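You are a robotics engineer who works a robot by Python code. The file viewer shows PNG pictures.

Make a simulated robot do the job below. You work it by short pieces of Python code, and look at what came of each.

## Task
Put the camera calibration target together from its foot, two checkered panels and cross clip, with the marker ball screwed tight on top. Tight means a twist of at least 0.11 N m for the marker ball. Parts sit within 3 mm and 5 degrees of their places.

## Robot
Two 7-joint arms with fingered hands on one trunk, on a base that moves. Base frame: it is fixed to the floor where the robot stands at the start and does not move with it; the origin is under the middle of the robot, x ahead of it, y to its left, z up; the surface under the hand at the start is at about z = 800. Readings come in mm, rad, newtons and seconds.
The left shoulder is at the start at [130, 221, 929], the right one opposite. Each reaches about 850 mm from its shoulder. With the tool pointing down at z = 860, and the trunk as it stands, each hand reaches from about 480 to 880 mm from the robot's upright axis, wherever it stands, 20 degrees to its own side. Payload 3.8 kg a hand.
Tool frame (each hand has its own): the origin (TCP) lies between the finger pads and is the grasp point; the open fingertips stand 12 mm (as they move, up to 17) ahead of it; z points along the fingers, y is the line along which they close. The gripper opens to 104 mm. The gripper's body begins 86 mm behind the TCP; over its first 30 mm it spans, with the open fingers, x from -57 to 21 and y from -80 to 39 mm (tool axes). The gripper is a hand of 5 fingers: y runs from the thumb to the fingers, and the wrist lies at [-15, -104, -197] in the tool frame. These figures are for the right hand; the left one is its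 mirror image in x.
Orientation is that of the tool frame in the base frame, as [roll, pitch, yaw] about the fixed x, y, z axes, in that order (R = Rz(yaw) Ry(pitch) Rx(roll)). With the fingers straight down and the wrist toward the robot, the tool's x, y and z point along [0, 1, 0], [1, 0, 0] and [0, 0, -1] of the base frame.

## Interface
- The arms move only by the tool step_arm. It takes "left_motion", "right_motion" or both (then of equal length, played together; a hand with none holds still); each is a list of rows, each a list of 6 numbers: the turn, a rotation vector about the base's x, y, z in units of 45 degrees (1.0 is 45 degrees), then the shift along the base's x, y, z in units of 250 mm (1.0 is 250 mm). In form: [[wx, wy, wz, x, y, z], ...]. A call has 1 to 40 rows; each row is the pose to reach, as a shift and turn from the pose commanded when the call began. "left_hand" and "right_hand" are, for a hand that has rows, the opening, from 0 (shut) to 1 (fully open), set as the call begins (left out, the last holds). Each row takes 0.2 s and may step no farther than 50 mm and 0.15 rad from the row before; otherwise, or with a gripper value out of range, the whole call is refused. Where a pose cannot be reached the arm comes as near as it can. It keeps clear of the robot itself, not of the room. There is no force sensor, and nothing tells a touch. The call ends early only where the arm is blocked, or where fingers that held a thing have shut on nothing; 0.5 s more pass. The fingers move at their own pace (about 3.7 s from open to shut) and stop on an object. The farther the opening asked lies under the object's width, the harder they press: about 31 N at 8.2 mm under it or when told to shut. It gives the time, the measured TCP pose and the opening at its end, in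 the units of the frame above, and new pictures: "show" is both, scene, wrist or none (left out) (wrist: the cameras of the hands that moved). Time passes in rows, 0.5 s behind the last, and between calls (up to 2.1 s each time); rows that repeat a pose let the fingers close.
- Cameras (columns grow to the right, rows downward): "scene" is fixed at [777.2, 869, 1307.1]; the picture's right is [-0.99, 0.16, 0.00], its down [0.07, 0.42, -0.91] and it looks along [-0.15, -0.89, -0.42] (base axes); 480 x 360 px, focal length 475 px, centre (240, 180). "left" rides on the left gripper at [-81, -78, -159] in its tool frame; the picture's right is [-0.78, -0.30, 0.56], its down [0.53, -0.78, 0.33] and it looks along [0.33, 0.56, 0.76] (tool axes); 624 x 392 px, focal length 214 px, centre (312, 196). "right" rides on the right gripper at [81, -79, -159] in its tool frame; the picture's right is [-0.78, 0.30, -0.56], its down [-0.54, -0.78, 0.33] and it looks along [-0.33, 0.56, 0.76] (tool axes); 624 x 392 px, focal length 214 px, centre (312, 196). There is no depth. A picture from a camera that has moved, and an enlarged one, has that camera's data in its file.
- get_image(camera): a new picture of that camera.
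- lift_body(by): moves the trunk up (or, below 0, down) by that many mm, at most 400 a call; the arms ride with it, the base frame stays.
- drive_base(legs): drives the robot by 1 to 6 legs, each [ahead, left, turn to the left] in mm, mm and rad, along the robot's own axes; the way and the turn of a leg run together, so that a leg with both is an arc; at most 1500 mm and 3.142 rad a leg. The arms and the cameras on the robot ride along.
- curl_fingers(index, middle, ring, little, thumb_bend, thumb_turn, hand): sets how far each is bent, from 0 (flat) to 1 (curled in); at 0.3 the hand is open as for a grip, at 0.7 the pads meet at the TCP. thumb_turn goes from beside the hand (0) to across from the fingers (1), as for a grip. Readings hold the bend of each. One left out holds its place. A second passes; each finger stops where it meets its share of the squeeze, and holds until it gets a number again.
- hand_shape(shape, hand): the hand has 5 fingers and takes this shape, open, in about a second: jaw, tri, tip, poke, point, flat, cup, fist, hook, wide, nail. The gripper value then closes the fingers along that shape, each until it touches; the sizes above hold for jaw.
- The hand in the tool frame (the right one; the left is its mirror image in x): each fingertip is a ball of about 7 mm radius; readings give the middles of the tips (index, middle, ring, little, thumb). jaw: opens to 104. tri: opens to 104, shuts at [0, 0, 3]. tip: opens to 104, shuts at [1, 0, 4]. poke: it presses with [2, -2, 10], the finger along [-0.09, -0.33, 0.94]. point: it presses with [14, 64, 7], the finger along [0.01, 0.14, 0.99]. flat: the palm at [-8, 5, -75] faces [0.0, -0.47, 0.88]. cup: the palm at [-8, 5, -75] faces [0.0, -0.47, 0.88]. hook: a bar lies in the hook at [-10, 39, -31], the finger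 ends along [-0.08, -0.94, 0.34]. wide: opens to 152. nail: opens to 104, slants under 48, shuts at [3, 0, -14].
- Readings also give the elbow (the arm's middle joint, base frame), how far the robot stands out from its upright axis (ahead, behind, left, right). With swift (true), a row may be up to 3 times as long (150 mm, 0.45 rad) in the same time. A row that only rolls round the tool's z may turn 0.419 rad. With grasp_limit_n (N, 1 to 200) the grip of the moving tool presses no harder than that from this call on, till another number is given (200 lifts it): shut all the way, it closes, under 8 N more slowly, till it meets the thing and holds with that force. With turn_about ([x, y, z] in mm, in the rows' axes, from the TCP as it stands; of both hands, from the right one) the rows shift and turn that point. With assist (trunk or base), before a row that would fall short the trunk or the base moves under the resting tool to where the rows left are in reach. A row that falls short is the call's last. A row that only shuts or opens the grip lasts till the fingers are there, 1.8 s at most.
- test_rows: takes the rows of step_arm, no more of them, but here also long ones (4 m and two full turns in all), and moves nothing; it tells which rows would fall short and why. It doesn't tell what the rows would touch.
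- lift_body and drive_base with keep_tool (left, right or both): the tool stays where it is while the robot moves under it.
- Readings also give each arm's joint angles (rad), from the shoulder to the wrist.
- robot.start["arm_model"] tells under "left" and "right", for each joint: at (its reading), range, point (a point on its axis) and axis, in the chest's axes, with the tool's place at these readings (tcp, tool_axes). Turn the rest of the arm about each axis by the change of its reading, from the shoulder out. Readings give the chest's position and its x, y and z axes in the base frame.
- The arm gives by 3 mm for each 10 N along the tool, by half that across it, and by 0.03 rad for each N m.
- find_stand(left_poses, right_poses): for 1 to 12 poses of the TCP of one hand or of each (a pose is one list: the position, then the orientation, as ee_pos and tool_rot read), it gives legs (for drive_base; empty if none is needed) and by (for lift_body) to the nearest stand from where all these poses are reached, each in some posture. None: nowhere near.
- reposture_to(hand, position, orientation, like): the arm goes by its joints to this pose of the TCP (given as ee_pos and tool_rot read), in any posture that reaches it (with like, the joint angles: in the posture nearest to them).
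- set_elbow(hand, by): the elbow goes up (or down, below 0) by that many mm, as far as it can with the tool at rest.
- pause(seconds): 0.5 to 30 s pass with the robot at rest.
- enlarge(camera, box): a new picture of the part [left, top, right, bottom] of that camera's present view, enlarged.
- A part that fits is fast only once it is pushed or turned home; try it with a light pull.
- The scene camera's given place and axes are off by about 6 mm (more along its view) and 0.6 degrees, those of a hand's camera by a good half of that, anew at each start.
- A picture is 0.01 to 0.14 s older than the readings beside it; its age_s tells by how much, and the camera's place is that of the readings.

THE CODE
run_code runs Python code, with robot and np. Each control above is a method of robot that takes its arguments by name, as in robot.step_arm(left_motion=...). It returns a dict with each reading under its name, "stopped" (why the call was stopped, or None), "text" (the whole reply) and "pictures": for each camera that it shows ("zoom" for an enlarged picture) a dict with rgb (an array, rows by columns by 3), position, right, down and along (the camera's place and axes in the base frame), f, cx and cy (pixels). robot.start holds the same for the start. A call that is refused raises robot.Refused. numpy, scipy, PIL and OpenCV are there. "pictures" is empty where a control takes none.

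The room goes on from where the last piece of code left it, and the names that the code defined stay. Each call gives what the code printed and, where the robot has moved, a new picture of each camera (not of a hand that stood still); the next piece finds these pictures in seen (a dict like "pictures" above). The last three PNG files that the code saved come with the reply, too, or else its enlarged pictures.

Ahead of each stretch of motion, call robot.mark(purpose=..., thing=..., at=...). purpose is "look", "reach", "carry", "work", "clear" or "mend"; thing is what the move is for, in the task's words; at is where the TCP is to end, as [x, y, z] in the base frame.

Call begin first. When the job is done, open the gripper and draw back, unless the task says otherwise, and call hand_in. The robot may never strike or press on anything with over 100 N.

Request:
begin()

```text
The code runs in /workdir/runs/start0.
time: 0.0
left_ee_pos: [449.5, 328.4, 1127.9]
left_tool_rot: [3.141, 0.001, 1.57]
left_gripper_width: 103.7
left_shape: jaw
left_bend: [0.3, 0.3, 0.3, 0.3, 0.3, 0.97]
left_fingertips: [[-5.7, 58.0, 3.8], [11.6, 58.6, 3.6], [28.1, 60.0, -0.8], [42.8, 56.4, -19.2], [-0.4, -59.0, 1.8]]
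left_joint angles: [2.913, 1.127, -1.353, 1.634, 1.721, -2.011, 0.553]
left_elbow: [218.2, 471.8, 1053.3]
right_ee_pos: [473.0, -149.7, 1062.1]
right_tool_rot: [-3.14, 0.0, 1.568]
right_gripper_width: 103.9
right_shape: jaw
right_bend: [0.3, 0.3, 0.3, 0.3, 0.3, 0.97]
right_fingertips: [[6.4, 58.4, 3.7], [-11.0, 59.4, 3.2], [-28.3, 59.1, -0.4], [-43.4, 57.1, -19.0], [0.2, -58.8, 1.8]]
right_joint angles: [2.498, 0.794, -1.031, 1.892, 1.599, -2.011, 1.073]
right_elbow: [317.1, -413.0, 1049.7]
trunk travel left (down, up): [-44.0, 412.0]
robot x, y, heading: [2.5, 0.6, 0.001]
stands out: [550.0, 316.0, 541.0, 488.0]
chest position: [93.8, 0.9, 947.5]
chest axes: [[0.9047, 0.0, -0.4261], [0.0, 1.0, 0.0], [0.4261, 0.0, 0.9047]]
at 0 s; pictures: scene, right, left
```

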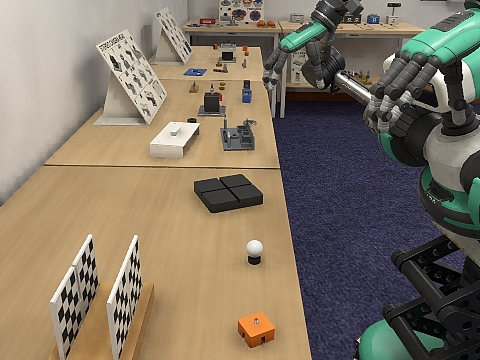

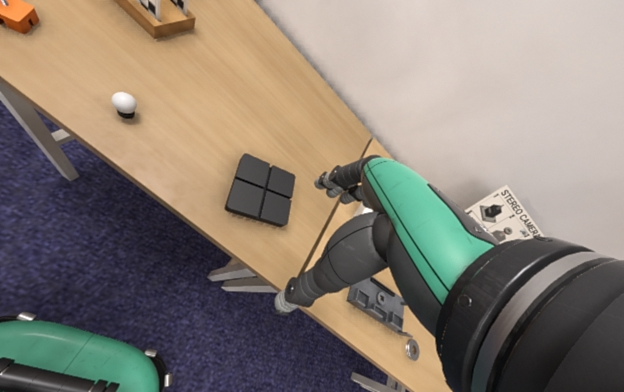

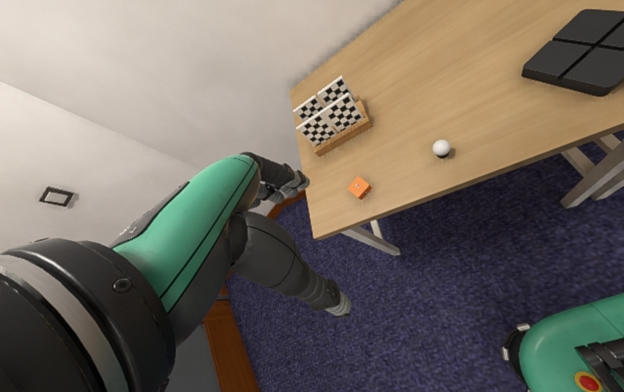

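```python
import numpy as np, cv2
from PIL import Image
print(robot.start.keys())
print(robot.start['arm_model'])
for k,p in robot.start['pictures'].items():
    print(k,{a:b for a,b in p.items() if a!='rgb'})
def z(cam,box,name):
    r=robot.enlarge(camera=cam,box=box)
    p=r['pictures']['zoom']
    Image.fromarray(p['rgb']).save(name)
    print(name,p['rgb'].shape,{a:b for a,b in p.items() if a!='rgb'})
    return p
Z1=z('scene',[30,220,170,360],'a.png')
Z2=z('scene',[215,230,305,360],'b.png')
Z3=z('scene',[180,155,280,230],'c.png')
```

```text
dict_keys(['stopped', 'text', 'time', 'left_ee_pos', 'left_tool_rot', 'left_gripper_width', 'left_shape', 'left_bend', 'left_fingertips', 'left_joint angles', 'left_elbow', 'right_ee_pos', 'right_tool_rot', 'right_gripper_width', 'right_shape', 'right_bend', 'right_fingertips', 'right_joint angles', 'right_elbow', 'trunk travel left (down, up)', 'robot x, y, heading', 'stands out', 'chest position', 'chest axes', 'pictures', 'arm_model'])
{'left': {'at': [2.91243, 1.12748, -1.35263, 1.6338, 1.72159, -2.0101, 0.5524], 'range': [[-1.15192, 2.96706], [-0.40143, 2.56563], [-2.56563, 2.56563], [0.03491, 2.51327], [-2.86234, 2.86234], [-2.00713, 2.00713], [-3.00197, 3.00197]], 'point': [[39.6, 152.0, 0.1], [39.6, 221.1, 0.1], [48.1, 300.2, 36.7], [67.6, 472.5, 149.0], [68.7, 448.5, 255.4], [64.9, 342.6, 451.6], [113.6, 342.6, 426.0]], 'axis': [[0.0, -1.0, 0.0], [-0.9739, 0.0, 0.2268], [-0.0972, -0.9034, -0.4177], [0.9952, -0.0928, -0.0309], [0.0169, 0.4748, -0.8799], [-0.2447, -0.8513, -0.4641], [-0.8846, 0.0001, 0.4663]], 'slides': [False, False, False, False, False, False, False], 'tcp': [243.4, 327.6, 317.6], 'tool_axes': [[0.0, 1.0, -0.0002], [0.9048, 0.0001, 0.4259], [0.4259, -0.0002, -0.9048]]}, 'right': {'at': [2.49774, 0.79482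, -1.03132, 1.89141, 1.59785, -2.0101, 1.07303], 'range': [[-1.15192, 2.96706], [-0.40143, 2.56563], [-2.56563, 2.56563], [0.03491, 2.51327], [-2.86234, 2.86234], [-2.00713, 2.00713], [-3.00197, 3.00197]], 'point': [[39.6, -152.1, 0.1], [39.6, -221.1, 0.1], [76.4, -283.7, 49.2], [161.0, -411.8, 187.4], [154.2, -342.8, 271.5], [115.4, -165.4, 401.0], [164.0, -165.4, 375.4]], 'axis': [[0.0, -1.0, 0.0], [0.8, 0.0, -0.6], [0.4202, -0.7137, 0.5603], [-0.9064, -0.3598, 0.2214], [-0.1738, 0.7952, 0.5809], [0.4095, -0.4781, 0.777], [0.8845, -0.0006, -0.4665]], 'slides': [False, False, False, False, False, False, False], 'tcp': [293.9, -150.5, 267.0], 'tool_axes': [[0.0009, 1.0, 0.0003], [0.9049, -0.0009, 0.4257], [0.4257, -0.0001, -0.9049]]}}
scene {'position': array([ 777.2,  869. , 1307.1]), 'right': array([-0.9865,  0.164 ,  0.    ]), 'down': array([ 0.0696,  0.4185, -0.9055]), 'along': array([-0.1485, -0.8933, -0.4243]), 'f': 474.8, 'cx': 240.0, 'cy': 180.0, 'age_s': 0.118}
right {'position': array([ 395.3,  -70.4, 1220.4]), 'right': array([ 0.2948, -0.7766,  0.5568]), 'down': array([-0.7782, -0.5332, -0.3318]), 'along': array([ 0.5545, -0.3355, -0.7616]), 'f': 214.4, 'cx': 312.0, 'cy': 196.0, 'age_s': 0.035}
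left {'position': array([ 370.6,  246.3, 1287.2]), 'right': array([-0.2955, -0.7773, -0.5554]), 'down': array([-0.7775,  0.5335, -0.3329]), 'along': array([ 0.5551,  0.3334, -0.762 ]), 'f': 214.4, 'cx': 312.0, 'cy': 196.0, 'age_s': 0.04}
a.png (360, 480, 3) {'position': array([ 777.2,  869. , 1307.1]), 'right': array([-0.9865,  0.164 ,  0.    ]), 'down': array([ 0.0696,  0.4185, -0.9055]), 'along': array([-0.1485, -0.8933, -0.4243]), 'f': 1220.9, 'cx': 600.0, 'cy': -102.9, 'age_s': 0.118}
b.png (360, 480, 3) {'position': array([ 777.2,  869. , 1307.1]), 'right': array([-0.9865,  0.164 ,  0.    ]), 'down': array([ 0.0696,  0.4185, -0.9055]), 'along': array([-0.1485, -0.8933, -0.4243]), 'f': 1314.8, 'cx': 184.6, 'cy': -138.5, 'age_s': 0.118}
c.png (360, 480, 3) {'position': array([ 777.2,  869. , 1307.1]), 'right': array([-0.9865,  0.164 ,  0.    ]), 'down': array([ 0.0696,  0.4185, -0.9055]), 'along': array([-0.1485, -0.8933, -0.4243]), 'f': 2279.0, 'cx': 288.0, 'cy': 120.0, 'age_s': 0.118}
at 0 s; pictures: a.png, b.png, c.png
```

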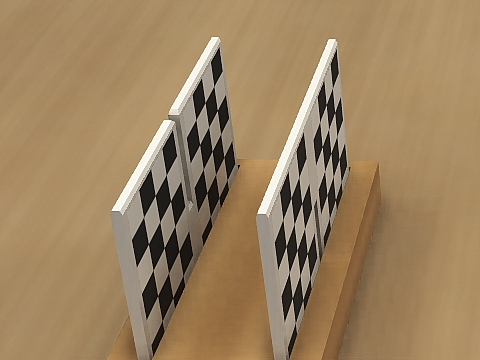

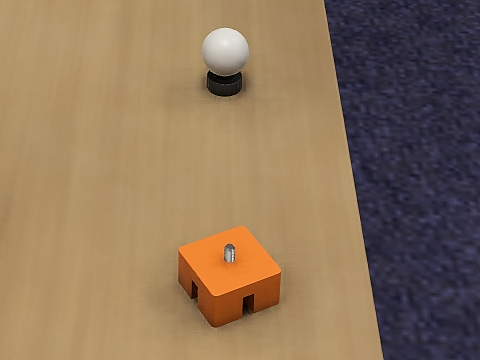

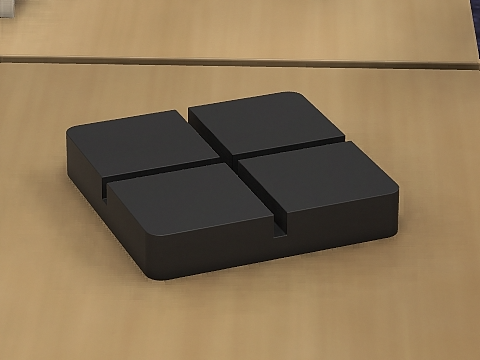

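```python
Z4=z('left',[285,65,385,165],'a.png')
Z5=z('right',[215,145,305,235],'b.png')
Z6=z('left',[515,0,624,100],'c.png')
```

```text
a.png (392, 624, 3) {'position': array([ 370.6,  246.3, 1287.2]), 'right': array([-0.2955, -0.7773, -0.5554]), 'down': array([-0.7775,  0.5335, -0.3329]), 'along': array([ 0.5551,  0.3334, -0.762 ]), 'f': 840.6, 'cx': 221.8, 'cy': 513.5, 'age_s': 0.04}
b.png (392, 624, 3) {'position': array([ 395.3,  -70.4, 1220.4]), 'right': array([ 0.2948, -0.7766,  0.5568]), 'down': array([-0.7782, -0.5332, -0.3318]), 'along': array([ 0.5545, -0.3355, -0.7616]), 'f': 934.0, 'cx': 538.5, 'cy': 222.1, 'age_s': 0.035}
c.png (392, 624, 3) {'position': array([ 370.6,  246.3, 1287.2]), 'right': array([-0.2955, -0.7773, -0.5554]), 'down': array([-0.7775,  0.5335, -0.3329]), 'along': array([ 0.5551,  0.3334, -0.762 ]), 'f': 840.6, 'cx': -599.0, 'cy': 768.3, 'age_s': 0.04}
at 0 s; pictures: a.png, b.png, c.png
```

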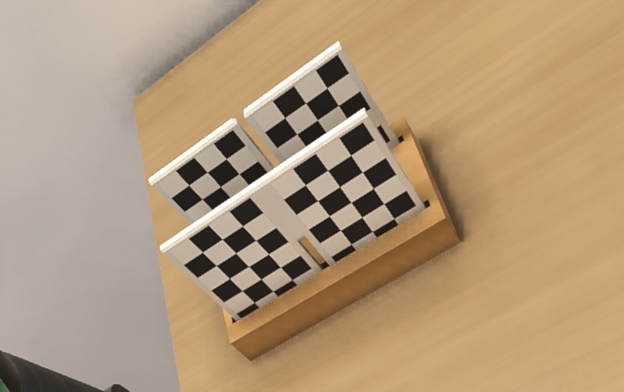

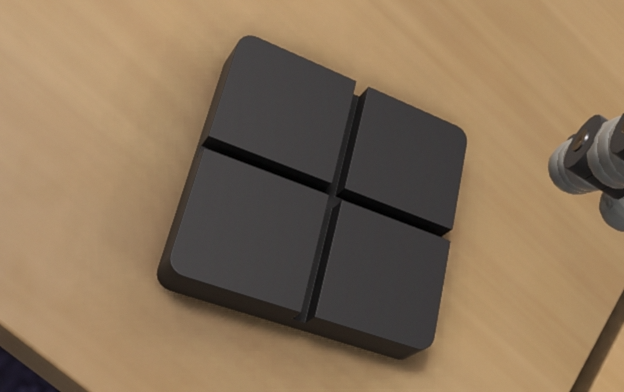

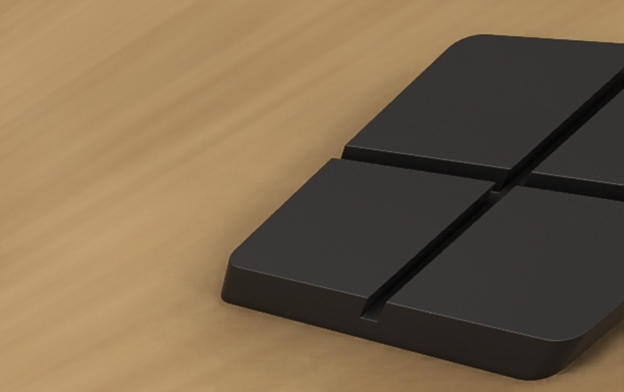

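```python
Z7=z('scene',[227,300,287,355],'a.png')
Z8=z('scene',[230,232,280,272],'b.png')
Z9=z('scene',[85,25,185,130],'c.png')
```

```text
a.png (360, 480, 3) {'position': array([ 777.2,  869. , 1307.1]), 'right': array([-0.9865,  0.164 ,  0.    ]), 'down': array([ 0.0696,  0.4185, -0.9055]), 'along': array([-0.1485, -0.8933, -0.4243]), 'f': 3107.7, 'cx': 128.7, 'cy': -785.5, 'age_s': 0.118}
b.png (360, 480, 3) {'position': array([ 777.2,  869. , 1307.1]), 'right': array([-0.9865,  0.164 ,  0.    ]), 'down': array([ 0.0696,  0.4185, -0.9055]), 'along': array([-0.1485, -0.8933, -0.4243]), 'f': 4273.1, 'cx': 105.0, 'cy': -468.0, 'age_s': 0.118}
c.png (360, 480, 3) {'position': array([ 777.2,  869. , 1307.1]), 'right': array([-0.9865,  0.164 ,  0.    ]), 'down': array([ 0.0696,  0.4185, -0.9055]), 'along': array([-0.1485, -0.8933, -0.4243]), 'f': 1627.9, 'cx': 600.0, 'cy': 531.4, 'age_s': 0.118}
at 0 s; pictures: a.png, b.png, c.png
```

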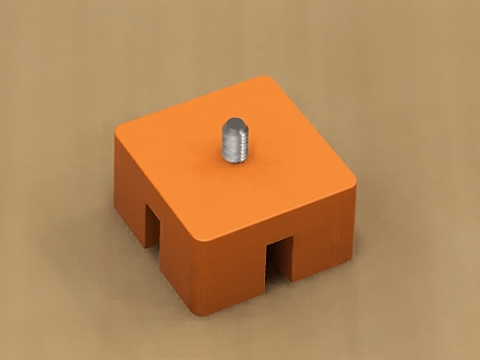

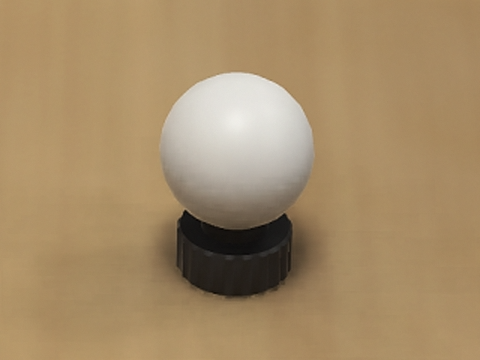

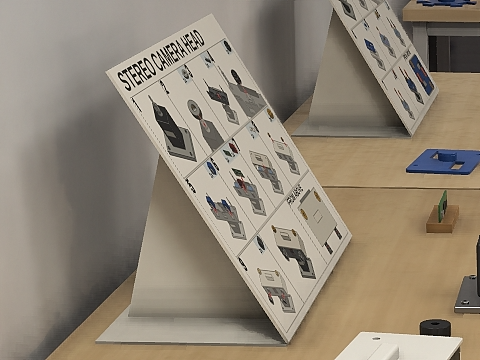

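```python
from scipy.spatial.transform import Rotation as Rot
from scipy.optimize import least_squares
np.set_printoptions(precision=2,suppress=True,linewidth=160)
def ray(p,u,v):
    d=np.array(p['along'])+np.array(p['right'])*(u-p['cx'])/p['f']+np.array(p['down'])*(v-p['cy'])/p['f']
    return np.array(p['position'],float),d/np.linalg.norm(d)
def onz(p,u,v,z):
    o,d=ray(p,u,v); return o+d*(z-o[2])/d[2]
def proj(p,X):
    X=np.atleast_2d(X)-np.array(p['position'])
    a=X@np.array(p['along'])
    return np.stack([p['cx']+p['f']*(X@np.array(p['right']))/a,p['cy']+p['f']*(X@np.array(p['down']))/a],1)
def tri(*obs):
    A=np.zeros((3,3));b=np.zeros(3);rs=[]
    for p,u,v in obs:
        o,d=ray(p,u,v);M=np.eye(3)-np.outer(d,d);A+=M;b+=M@o;rs.append((o,M))
    X=np.linalg.solve(A,b)
    return X,np.array([np.linalg.norm(M@(X-o)) for o,M in rs])
print('foot +y a',tri((Z3,273,215),(Z5,207,137),(Z6,346,146)))
print('foot +y b',tri((Z3,287,212),(Z5,203,147),(Z6,332,158)))
print('foot +x a',tri((Z3,107,182),(Z5,356,82)))
print('foot +x b',tri((Z3,101,177),(Z5,368,87)))
print('foot -y a',tri((Z3,176,110),(Z5,453,230)))
print('foot -y b',tri((Z3,188,108),(Z5,450,238)))
print('foot -x a',tri((Z3,352,141),(Z5,301,311),(Z6,367,298)))
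print('foot -x b',tri((Z3,345,136),(Z5,314,316),(Z6,387,302)))
print('A +y',tri((Z1,116,211),(Z4,151,181)))
print('A -y',tri((Z1,215,38),(Z4,338,44)))
print('B +y',tri((Z1,262,213),(Z4,162,247)))
print('B -y',tri((Z1,332,40),(Z4,364,111)))
S=robot.start['pictures']
print('ball',tri((Z8,237,150),(S['left'],441.5,148),(S['right'],123.5,102)))
print('clip stud',tri((Z7,235,122),(S['left'],357.5,185.5)))
print('clip bottom',onz(Z7,200,316,800),onz(Z7,352,258,800),onz(Z7,114,205,800))
Z10=z('left',[335,170,385,205],'a.png')
Z11=z('right',[0,0,60,45],'b.png')
Z12=z('right',[110,0,210,60],'c.png')
```

```text
foot +y a (array([636.34, -79.54, 836.15]), array([26.62, 22.78, 46.03]))
foot +y b (array([632.05, -77.2 , 836.85]), array([26.  , 23.75, 46.23]))
foot +x a (array([ 701.8 , -122.17,  810.09]), array([0.26, 0.26]))
foot +x b (array([ 704.08, -129.07,  809.57]), array([0.22, 0.22]))
foot -y a (array([ 658.37, -206.22,  807.3 ]), array([0.78, 0.78]))
foot -y b (array([ 652.24, -206.08,  808.2 ]), array([1., 1.]))
foot -x a (array([ 592.99, -122.42,  814.65]), array([14.63, 36.83, 45.96]))
foot -x b (array([ 592.99, -129.99,  811.32]), array([14.46, 35.18, 44.29]))
A +y (array([931.57, 365.14, 918.13]), array([0.22, 0.22]))
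A -y (array([904.05, 206.36, 918.07]), array([1.74, 1.74]))
B +y (array([861.88, 377.77, 918.09]), array([0.58, 0.58]))
B -y (array([834.39, 218.61, 916.98]), array([1.72, 1.72]))
ball (array([625.35, 135.07, 818.24]), array([3.74, 6.35, 5.2 ]))
clip stud (array([661.09, 323.62, 815.69]), array([0.85, 0.85]))
clip bottom [677.54 364.65 800.  ] [640.73 353.1  800.  ] [690.67 327.91 800.  ]
a.png (392, 624, 3) {'position': array([ 370.6,  246.3, 1287.2]), 'right': array([-0.3 , -0.78, -0.56]), 'down': array([-0.78,  0.53, -0.33]), 'along': array([ 0.56,  0.33, -0.76]), 'f': 2401.7, 'cx': -225.6, 'cy': 291.2, 'age_s': 0.04}
b.png (392, 624, 3) {'position': array([ 395.3,  -70.4, 1220.4]), 'right': array([ 0.29, -0.78,  0.56]), 'down': array([-0.78, -0.53, -0.33]), 'along': array([ 0.55, -0.34, -0.76]), 'f': 1868.0, 'cx': 2717.9, 'cy': 1707.4, 'age_s': 0.035}
c.png (392, 624, 3) {'position': array([ 395.3,  -70.4, 1220.4]), 'right': array([ 0.29, -0.78,  0.56]), 'down': array([-0.78, -0.53, -0.33]), 'along': array([ 0.55, -0.34, -0.76]), 'f': 1338.1, 'cx': 1260.5, 'cy': 1223.0, 'age_s': 0.035}
at 0 s; pictures: a.png, b.png, c.png
```

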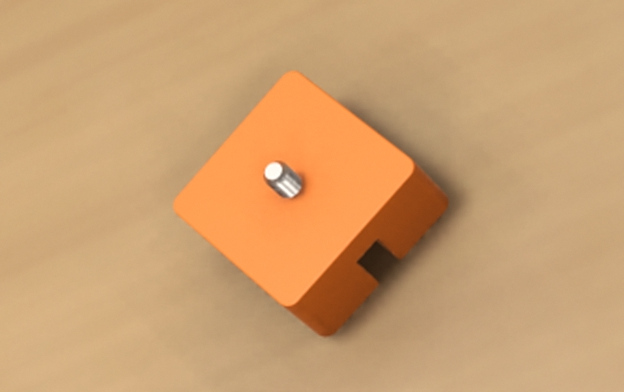

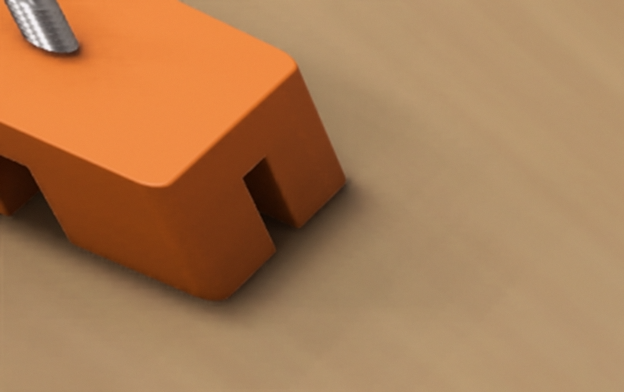

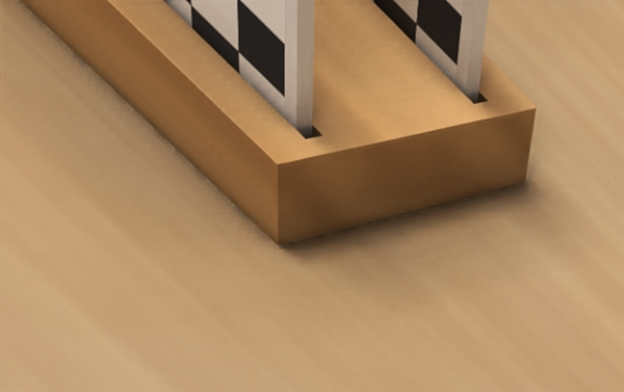

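```python
for nm,p,pts in [('scene',Z3,[(273,215),(287,212),(107,182),(101,177),(176,110),(188,108),(345,136),(352,141)]),
 ('right',Z5,[(207,137),(203,147),(356,82),(368,87),(453,230),(450,238),(301,311),(314,316)]),
 ('left',Z6,[(346,146),(332,158),(367,298),(387,302)])]:
    print(nm)
    for u,v in pts: print(u,v,onz(p,u,v,808))
```

```text
scene
273 215 [626.94 -78.26 808.  ]
287 212 [619.89 -80.22 808.  ]
107 182 [ 701.31 -125.94  808.  ]
101 177 [ 703.71 -131.87  808.  ]
176 110 [ 658.07 -203.46  808.  ]
188 108 [ 651.6 -204.9  808. ]
345 136 [ 577.07 -158.11  808.  ]
352 141 [ 574.67 -151.75  808.  ]
right
207 137 [626.48 -75.41 808.  ]
203 147 [620.78 -76.43 808.  ]
356 82 [ 703.67 -122.55  808.  ]
368 87 [ 705.52 -129.39  808.  ]
453 230 [ 658.78 -206.41  808.  ]
450 238 [ 653.46 -206.69  808.  ]
301 311 [ 574.18 -153.68  808.  ]
314 316 [ 575.31 -160.29  808.  ]
left
346 146 [ 706.26 -146.92  808.  ]
332 158 [ 704.99 -139.8   808.  ]
367 298 [627.38 -92.51 808.  ]
387 302 [620.1  -94.65 808.  ]
at 0 s; pictures: none, as the robot has not moved
```

```python
print('edge',onz(S['scene'],311,358,786),onz(S['scene'],280,168,786),onz(S['left'],314,237,786),onz(S['right'],0,78,786),onz(S['right'],240,260,786))
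print('back',onz(S['scene'],0,207,786),onz(S['left'],290,90,786))
def pose(x,y,z,head): return [x,y,z,np.pi,0,np.pi/2+np.radians(head)]
L=[pose(922,308,900,-10),pose(922,308,960,-10),pose(852,322,900,-10),pose(634,-117,900,13.5),pose(634,-117,1040,13.5),pose(664,-135,900,-76.5),pose(664,-135,1040,-76.5),pose(661,324,800,17),pose(625,135,820,-20)]
r=robot.find_stand(left_poses=L); print(r['text'])
for p in L:
    print(np.array(p),robot.find_stand(left_poses=[p])['text'])
```

```text
edge [593.04 383.3  786.  ] [ 474.25 -286.44  786.  ] [614.11 504.59 786.  ] [568.47 269.83 786.  ] [ 487.85 -167.37  786.  ]
back [1165.03 -174.09  786.  ] [1270.03  384.85  786.  ]
legs: [[300.0, 75.0, 0.0]]
by: 200.0
[922.   308.   900.     3.14   0.     1.4 ] legs: [[225.0, 75.0, 0.0]]
by: 0.0
[922.   308.   960.     3.14   0.     1.4 ] legs: [[300.0, 75.0, 0.0]]
by: 0.0
[852.   322.   900.     3.14   0.     1.4 ] legs: [[225.0, 0.0, 0.0]]
by: 0.0
[ 634.   -117.    900.      3.14    0.      1.81] legs: [[0.0, 0.0, -0.262]]
by: 0.0
[ 634.   -117.   1040.      3.14    0.      1.81] legs: [[75.0, -75.0, 0.0]]
by: 100.0
[ 664.   -135.    900.      3.14    0.      0.24] legs: [[150.0, 0.0, 0.0]]
by: 0.0
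[ 664.   -135.   1040.      3.14    0.      0.24] legs: [[150.0, -150.0, 0.0]]
by: 0.0
[661.   324.   800.     3.14   0.     1.87] legs: []
by: 0.0
[625.   135.   820.     3.14   0.     1.22] legs: []
by: 0.0
at 0 s; pictures: scene
```

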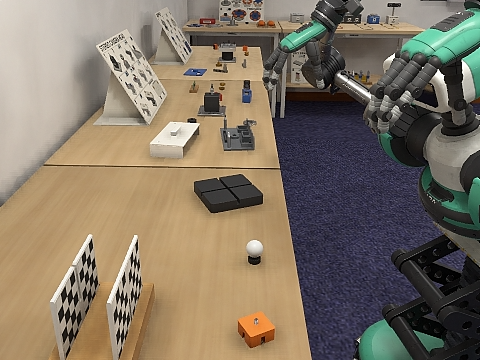

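```python
Za=z('scene',[330,150,480,360],'a.png')
Zb=z('right',[0,230,300,392],'b.png')
Zc=z('left',[300,120,624,392],'c.png')
print('knee', [ (lambda o,d:o+d*(yy-o[1])/d[1])(*ray(S['scene'],392,257)) for yy in (-100,0,100)])
print('belly', [ (lambda o,d:o+d*(yy-o[1])/d[1])(*ray(S['scene'],417,190)) for yy in (-100,0,100)])
print('base front',[onz(S['scene'],354,352,zz) for zz in (100,200,300)])
print('base front R',[onz(S['right'],152,352,zz) for zz in (100,200,300)],[onz(S['right'],25,315,zz) for zz in (100,200,300)])
print('base front L',[onz(S['left'],521,326,zz) for zz in (100,200,300)])
print('legs',onz(S['right'],72,178,0),onz(S['right'],212,277,0),onz(S['left'],396,254,0),onz(S['left'],565,205,0))
```

```text
a.png (360, 480, 3) {'position': array([ 777.2,  869. , 1307.1]), 'right': array([-0.99,  0.16,  0.  ]), 'down': array([ 0.07,  0.42, -0.91]), 'along': array([-0.15, -0.89, -0.42]), 'f': 813.9, 'cx': 68.6, 'cy': 51.4, 'age_s': 0.118}
b.png (392, 624, 3) {'position': array([ 395.3,  -70.4, 1220.4]), 'right': array([ 0.29, -0.78,  0.56]), 'down': array([-0.78, -0.53, -0.33]), 'along': array([ 0.55, -0.34, -0.76]), 'f': 446.0, 'cx': 649.0, 'cy': -15.7, 'age_s': 0.035}
c.png (392, 624, 3) {'position': array([ 370.6,  246.3, 1287.2]), 'right': array([-0.3 , -0.78, -0.56]), 'down': array([-0.78,  0.53, -0.33]), 'along': array([ 0.56,  0.33, -0.76]), 'f': 309.0, 'cx': 174.4, 'cy': 109.5, 'age_s': 0.04}
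knee [array([ 209.25, -100.  ,  591.07]), array([267.87,   0.  , 664.96]), array([326.48, 100.  , 738.85])]
belly [array([ 171.34, -100.  ,  785.3 ]), array([233.87,  -0.  , 839.15]), array([296.39, 100.  , 893.  ])]
base front [array([ 199.35, -257.87,  100.  ]), array([ 247.22, -164.51,  200.  ]), array([295.09, -71.16, 300.  ])]
base front R [array([ 212.28, -184.06,  100.  ]), array([ 228.61, -173.92,  200.  ]), array([ 244.95, -163.77,  300.  ])] [array([215.06, 199.99, 100.  ]), array([231.14, 175.86, 200.  ]), array([247.23, 151.73, 300.  ])]
base front L [array([209.4 , 166.77, 100.  ]), array([222.98, 173.47, 200.  ]), array([236.55, 180.17, 300.  ])]
legs [655.95 449.94   0.  ] [ 526.21 -256.36    0.  ] [646.17 454.71   0.  ] [ 526.86 -258.6     0.  ]
at 0 s; pictures: a.png, b.png, c.png
```

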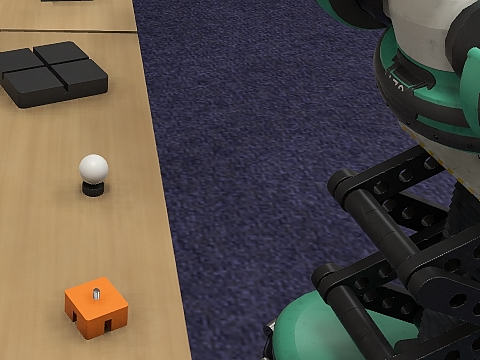

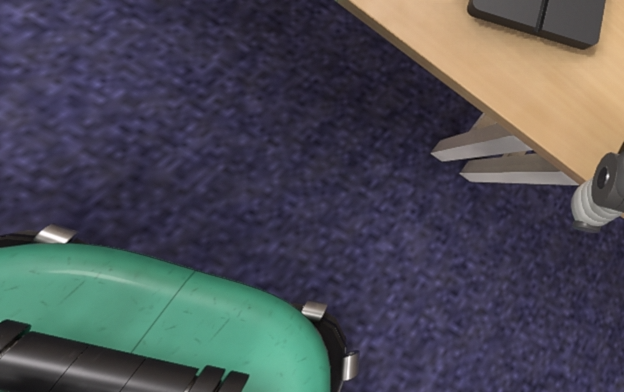

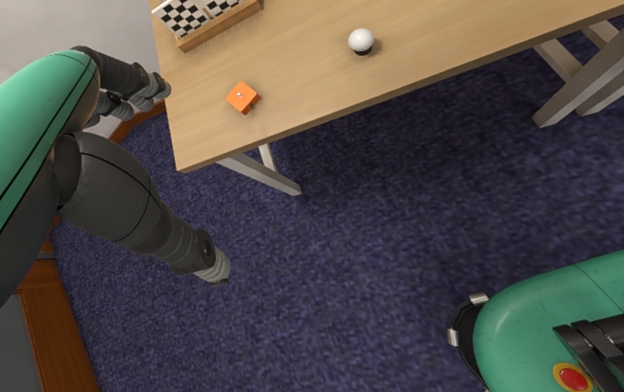

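```python
AM=robot.start['arm_model']
def rv(v): return Rot.from_rotvec(v).as_matrix()
def orth(M):
    U,_,V=np.linalg.svd(M); return U@V
def fk(hand,q,full=False):
    m=AM[hand];R=np.eye(3);t=np.zeros(3);P=[];A=[]
    for i in range(7):
        a=np.array(m['axis'][i]);a=a/np.linalg.norm(a);p=np.array(m['point'][i])
        P.append(R@p+t);A.append(R@a)
        Ri=cv2.Rodrigues(a*(q[i]-m['at'][i]))[0]
        t=R@(p-Ri@p)+t;R=R@Ri
    T=R@np.array(m['tcp'])+t;Rt=R@m['_R']
    return (T,Rt,np.array(P),np.array(A)) if full else (T,Rt)
for h in AM: AM[h]['_R']=orth(np.array(AM[h]['tool_axes']).T)
def ik(hand,p,R,chest,q0,it=80,center=0.15):
    cp,cR=chest;pt=cR.T@(np.array(p,float)-cp);Rt=cR.T@R
    rg=np.array(AM[hand]['range']);mid=rg.mean(1);hw=(rg[:,1]-rg[:,0])/2
    q=np.clip(np.array(q0,float),rg[:,0],rg[:,1])
    for k in range(it):
        T,Rc,P,A=fk(hand,q,True)
        e=np.r_[(pt-T)/300,cv2.Rodrigues(Rt@Rc.T)[0].ravel()]
        J=np.vstack([np.cross(A,T-P).T/300,A.T])
        Jp=J.T@np.linalg.inv(J@J.T+1e-4*np.eye(6))
        s=(q-mid)/hw
        dq=Jp@e+((np.eye(7)-Jp@J)@(-center*s**7*4/hw) if k<it-8 else 0)
        dq*=min(1,0.3/np.abs(dq).max())
        q=np.clip(q+dq,rg[:,0],rg[:,1])
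    T,Rc,P,A=fk(hand,q,True)
    return q,np.linalg.norm(pt-T)+300*np.linalg.norm(cv2.Rodrigues(Rt@Rc.T)[0]),np.minimum(q-rg[:,0],rg[:,1]-q).min(),cp+cR@P[3]
def Rz(d): return rv([0,0,np.radians(d)])
R0=np.array([[0,1,0],[1,0,0],[0,0,-1.]]).T
def Rdown(head): return Rz(head)@R0
def chest_at(bx,by,hd,lift,pitch=25.2):
    return np.array([bx,by,0])+Rz(hd)@np.array([91.3,0,947.5+lift]),Rz(hd)@rv([0,np.radians(pitch),0])
LP=[(922,308,900,-10),(922,308,950,-10),(852,322,900,-10),(634,-117,900,13.5),(634,-117,1040,13.5),(664,-135,900,-76.5),(664,-135,1040,-76.5),(661,324,800,17),(661,324,800,-73),(625,135,820,-20)]
for st in [(250,50,-10,200),(220,50,-20,200),(220,50,-20,300),(200,100,-30,250)]:
    print(st)
    for x,y,zz,h in LP:
        q,e,mg,el=ik('left',[x,y,zz],Rdown(h),chest_at(*st),AM['left']['at'])
        print('  ',(x,y,zz,h),q,'err %.1f mg %.2f'%(e,mg),el.round())
```

```text
(250, 50, -10, 200)
   (922, 308, 900, -10) [ 1.8   1.4  -1.44  1.85  1.18 -0.94  0.57] err 0.0 mg 0.66 [ 540.  510. 1118.]
   (922, 308, 950, -10) [ 1.89  1.4  -1.39  1.86  1.26 -1.06  0.53] err 0.0 mg 0.65 [ 540.  510. 1126.]
   (852, 322, 900, -10) [ 1.78  1.63 -1.45  2.12  1.16 -0.92  0.63] err 0.0 mg 0.40 [ 476.  532. 1132.]
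   (634, -117, 900, 13.5) [ 2.36 -0.1  -1.85  1.98  1.37 -1.65  2.46] err 0.0 mg 0.30 [ 672.  142. 1223.]
   (634, -117, 1040, 13.5) [ 2.64  0.   -1.63  1.92  1.66 -1.74  2.26] err 0.0 mg 0.27 [ 641.  176. 1302.]
   (664, -135, 900, -76.5) [ 1.86  0.45 -1.54  2.08  1.11 -1.04  0.55] err 0.0 mg 0.44 [ 700.  296. 1090.]
   (664, -135, 1040, -76.5) [ 2.1   0.41 -1.33  2.02  1.47 -1.2   0.5 ] err 0.0 mg 0.49 [ 702.  287. 1164.]
   (661, 324, 800, 17) [ 1.29  1.98 -1.64  2.51  0.21 -1.01  1.76] err 143.7 mg 0.00 [ 395.  533. 1188.]
   (661, 324, 800, -73) [ 1.63  1.98 -1.74  2.25  2.05 -0.72 -1.25] err 0.0 mg 0.27 [ 379.  536. 1159.]
   (625, 135, 820, -20) [ 1.31  1.52 -1.6   2.51  0.21 -1.25  1.38] err 266.3 mg 0.00 [ 498.  525. 1101.]
(220, 50, -20, 200)
   (922, 308, 900, -10) [ 1.79  1.63 -1.46  1.82  1.27 -0.88  0.49] err 0.0 mg 0.69 [ 528.  485. 1131.]
   (922, 308, 950, -10) [ 1.88  1.63 -1.4   1.83  1.33 -1.01  0.44] err 0.0 mg 0.68 [ 526.  486. 1134.]
   (852, 322, 900, -10) [ 1.79  1.87 -1.5   2.08  1.25 -0.84  0.53] err 0.0 mg 0.43 [ 462.  504. 1145.]
   (634, -117, 900, 13.5) [ 2.4   0.14 -1.93  2.1   1.37 -1.64  2.5 ] err 0.0 mg 0.37 [ 679.  134. 1232.]
   (634, -117, 1040, 13.5) [ 2.65  0.24 -1.72  2.04  1.66 -1.75  2.28] err 0.0 mg 0.25 [ 650.  173. 1301.]
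   (664, -135, 900, -76.5) [ 1.83  0.73 -1.5   2.17  1.12 -1.03  0.53] err 0.0 mg 0.34 [ 694.  297. 1090.]
   (664, -135, 1040, -76.5) [ 2.09  0.69 -1.31  2.11  1.49 -1.22  0.48] err 0.0 mg 0.40 [ 698.  286. 1157.]
   (661, 324, 800, 17) [ 1.22  2.19 -1.67  2.51  0.16 -0.85  1.89] err 108.3 mg 0.00 [ 405.  489. 1232.]
   (661, 324, 800, -73) [ 1.71  2.18 -1.84  2.18  2.16 -0.76 -1.39] err 0.0 mg 0.33 [ 372.  502. 1166.]
   (625, 135, 820, -20) [ 1.37  2.01 -1.7   2.51  0.21 -0.98  1.4 ] err 362.6 mg 0.00 [ 435.  502. 1186.]
(220, 50, -20, 300)
   (922, 308, 900, -10) [ 1.58  1.55 -1.52  1.74  1.11 -0.63  0.63] err 0.0 mg 0.78 [ 547.  476. 1217.]
   (922, 308, 950, -10) [ 1.69  1.6  -1.5   1.79  1.19 -0.75  0.55] err 0.0 mg 0.72 [ 535.  482. 1226.]
   (852, 322, 900, -10) [ 1.55  1.76 -1.57  1.99  0.98 -0.57  0.76] err 0.0 mg 0.52 [ 493.  497. 1243.]
   (634, -117, 900, 13.5) [ 2.06  0.13 -2.01  2.01  1.05 -1.69  2.55] err 0.0 mg 0.32 [ 694.  123. 1234.]
   (634, -117, 1040, 13.5) [ 2.49  0.17 -1.87  2.11  1.47 -1.66  2.45] err 0.0 mg 0.35 [ 671.  145. 1358.]
   (664, -135, 900, -76.5) [ 1.59  0.71 -1.56  2.08  0.87 -0.91  0.51] err 0.0 mg 0.44 [ 679.  296. 1133.]
   (664, -135, 1040, -76.5) [ 1.92  0.73 -1.46  2.18  1.24 -1.08  0.52] err 0.0 mg 0.34 [ 697.  296. 1212.]
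   (661, 324, 800, 17) [ 1.01  1.8  -1.72  2.38 -0.15 -0.95  2.21] err 0.0 mg 0.14 [ 492.  496. 1260.]
   (661, 324, 800, -73) [ 1.67  1.92 -2.1   1.98  2.36 -0.5  -1.68] err 0.0 mg 0.47 [ 439.  507. 1242.]
   (625, 135, 820, -20) [ 0.96  1.46 -1.58  2.51 -0.15 -1.08  1.64] err 14.5 mg 0.00 [ 542.  473. 1176.]
(200, 100, -30, 250)
   (922, 308, 900, -10) [ 1.69  1.76 -1.54  1.83  1.17 -0.72  0.64] err 0.0 mg 0.68 [ 545.  494. 1190.]
   (922, 308, 950, -10) [ 1.8   1.8  -1.49  1.86  1.25 -0.86  0.56] err 0.0 mg 0.65 [ 536.  498. 1191.]
   (852, 322, 900, -10) [ 1.68  1.99 -1.59  2.09  1.09 -0.68  0.72] err 0.0 mg 0.43 [ 486.  513. 1210.]
   (634, -117, 900, 13.5) [ 2.24  0.25 -2.01  2.02  1.23 -1.66  2.54] err 0.0 mg 0.35 [ 690.  125. 1236.]
   (634, -117, 1040, 13.5) [ 2.58  0.31 -1.87  2.04  1.57 -1.72  2.38] err 0.0 mg 0.29 [ 666.  159. 1327.]
   (664, -135, 900, -76.5) [ 1.71  0.84 -1.51  2.11  0.98 -0.96  0.57] err 0.0 mg 0.40 [ 699.  296. 1118.]
   (664, -135, 1040, -76.5) [ 2.    0.84 -1.38  2.13  1.35 -1.16  0.53] err 0.0 mg 0.38 [ 707.  291. 1184.]
   (661, 324, 800, 17) [ 1.11  2.03 -1.79  2.51 -0.06 -0.98  2.23] err 24.1 mg 0.00 [ 498.  500. 1258.]
   (661, 324, 800, -73) [ 1.67  2.21 -2.03  2.14  2.25 -0.56 -1.51] err 0.0 mg 0.36 [ 418.  519. 1219.]
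   (625, 135, 820, -20) [ 1.09  1.65 -1.59  2.51 -0.01 -1.16  1.72] err 152.8 mg 0.00 [ 570.  480. 1175.]
at 0 s; pictures: none, as the robot has not moved
```

```python
import time, pickle
SZ={'scene':(480,360),'left':(624,392),'right':(624,392)}
def mosaic(cam,box=None,k=6):
    W,H=SZ[cam]
    if box is None: box=[0,0,W,H]
    l,t,r,b=[int(round(v)) for v in box];l=max(l,0);t=max(t,0);r=min(r,W);b=min(b,H)
    tw,th=W//k,H//k
    out=np.zeros(((b-t)*k,(r-l)*k,3),np.uint8)
    cx=(W/2-l)*k;cy=(H/2-t)*k
    for y in range(t,b,th-2):
        for x in range(l,r,tw-2):
            x0=min(x,W-tw);y0=min(y,H-th)
            p=robot.enlarge(camera=cam,box=[x0,y0,x0+tw,y0+th])['pictures']['zoom']
            M=np.array([[1,0,cx-p['cx']],[0,1,cy-p['cy']]],float)
            w=cv2.warpAffine(p['rgb'],M,out.shape[1::-1],flags=cv2.INTER_LINEAR)
            m=cv2.warpAffine(np.full(p['rgb'].shape[:2],255,np.uint8),M,out.shape[1::-1])==255
            out[m]=w[m]
    q={a:np.array(p[a]) for a in ('position','right','down','along')}
    q.update(rgb=out,f=p['f'],cx=cx,cy=cy,cam=cam)
    return q
def save(p,name): Image.fromarray(p['rgb'] if isinstance(p,dict) else p).save(name)
t0=time.time()
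V={}
V['s0_rack']=mosaic('scene',[40,228,160,360]);print(time.time()-t0,V['s0_rack']['f'])
V['s0_foot']=mosaic('scene',[190,165,268,220])
V['s0_clip']=mosaic('scene',[228,300,288,356])
V['s0_ball']=mosaic('scene',[230,230,280,275])
V['l0_rack']=mosaic('left',[285,70,385,165])
V['l0_clip']=mosaic('left',[335,165,385,210])
V['l0_ball']=mosaic('left',[420,130,465,170])
V['l0_foot']=mosaic('left',[520,0,624,100])
V['r0_foot']=mosaic('right',[215,145,305,235])
V['r0_misc']=mosaic('right',[0,0,204,126])
print(time.time()-t0,V['r0_foot']['f'])
save(V['s0_rack'],'a.png');save(V['l0_rack'],'b.png');save(V['r0_misc'],'c.png')
```

```text
2.866389036178589 2848.8
10.633378982543945 1286.6
at 0 s; pictures: a.png, b.png, c.png
```

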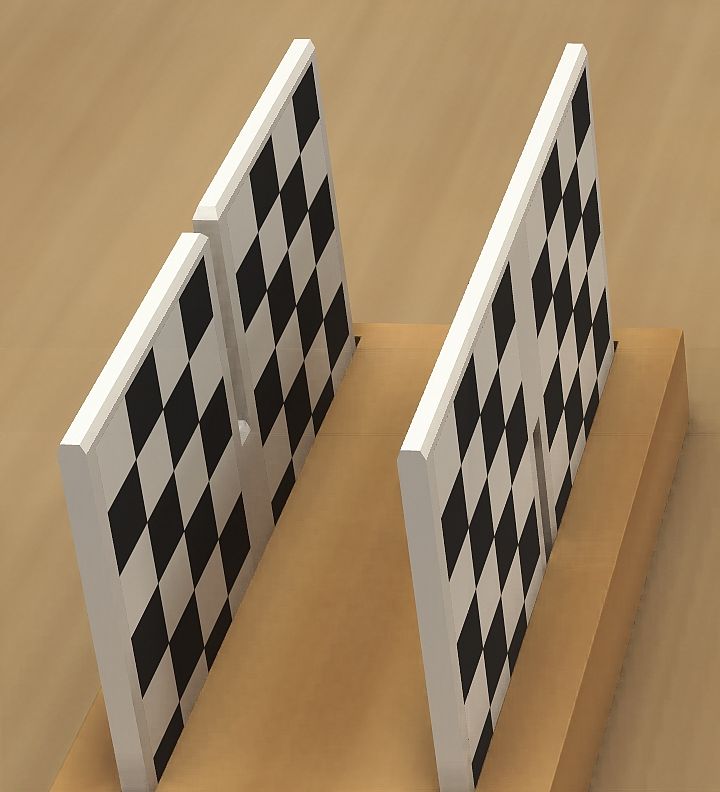

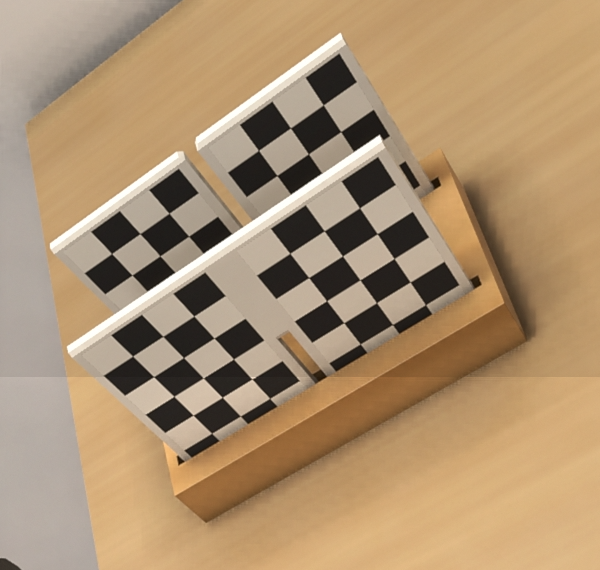

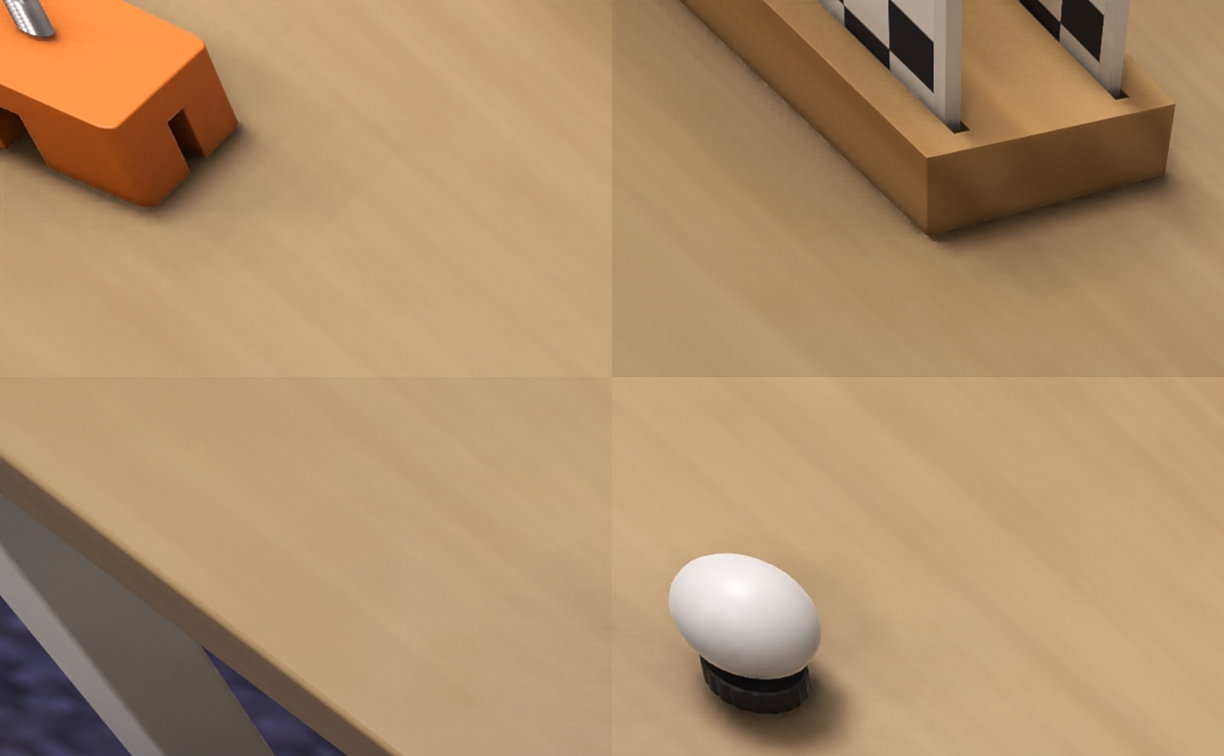

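```python
a,b=V['s0_rack'],V['l0_rack']
pr=[((455,405),(111,336)),((473,357),(141,316)),((479,408),(163,338)),((461,457),(133,358)),((493,306),(173,294)),((510,262),(205,273)),((515,315),(226,297)),((572,103),(343,182)),((586,68),(379,159)),((591,122),(396,184)),((577,160),(360,208))]
P=np.array([tri((a,*x),(b,*y))[0] for x,y in pr])
c=np.array([848,298,918]);ud=Rz(-10)@np.array([0,-1,0]);wd=Rz(-10)@np.array([1,0,0])
print(np.c_[(P-c)@ud,(P-c)@wd,P[:,2]-918])
print(onz(a,398,462,915),onz(a,427,462,915),onz(a,402,451,918),onz(a,420,451,918))
save(cv2.resize(V['s0_foot']['rgb'],None,fx=2,fy=2,interpolation=cv2.INTER_CUBIC),'a.png')
save(cv2.resize(V['r0_foot']['rgb'],None,fx=2,fy=2,interpolation=cv2.INTER_CUBIC),'b.png')
```

```text
[[-61.16  -3.78  -4.23]
 [-44.27  -3.47  -4.53]
 [-43.22  -3.62 -20.45]
 [-60.34  -4.   -20.14]
 [-26.32  -3.63  -4.17]
 [ -9.22  -3.47  -4.48]
 [ -8.56  -3.45 -20.92]
 [ 60.08  -2.93  -5.58]
 [ 76.95  -3.01  -5.84]
 [ 77.28  -2.56 -22.38]
 [ 59.85  -2.57 -22.55]]
[864.5  378.33 915.  ] [858.56 379.31 915.  ] [863.31 378.68 918.  ] [859.64 379.29 918.  ]
at 0 s; pictures: a.png, b.png
```

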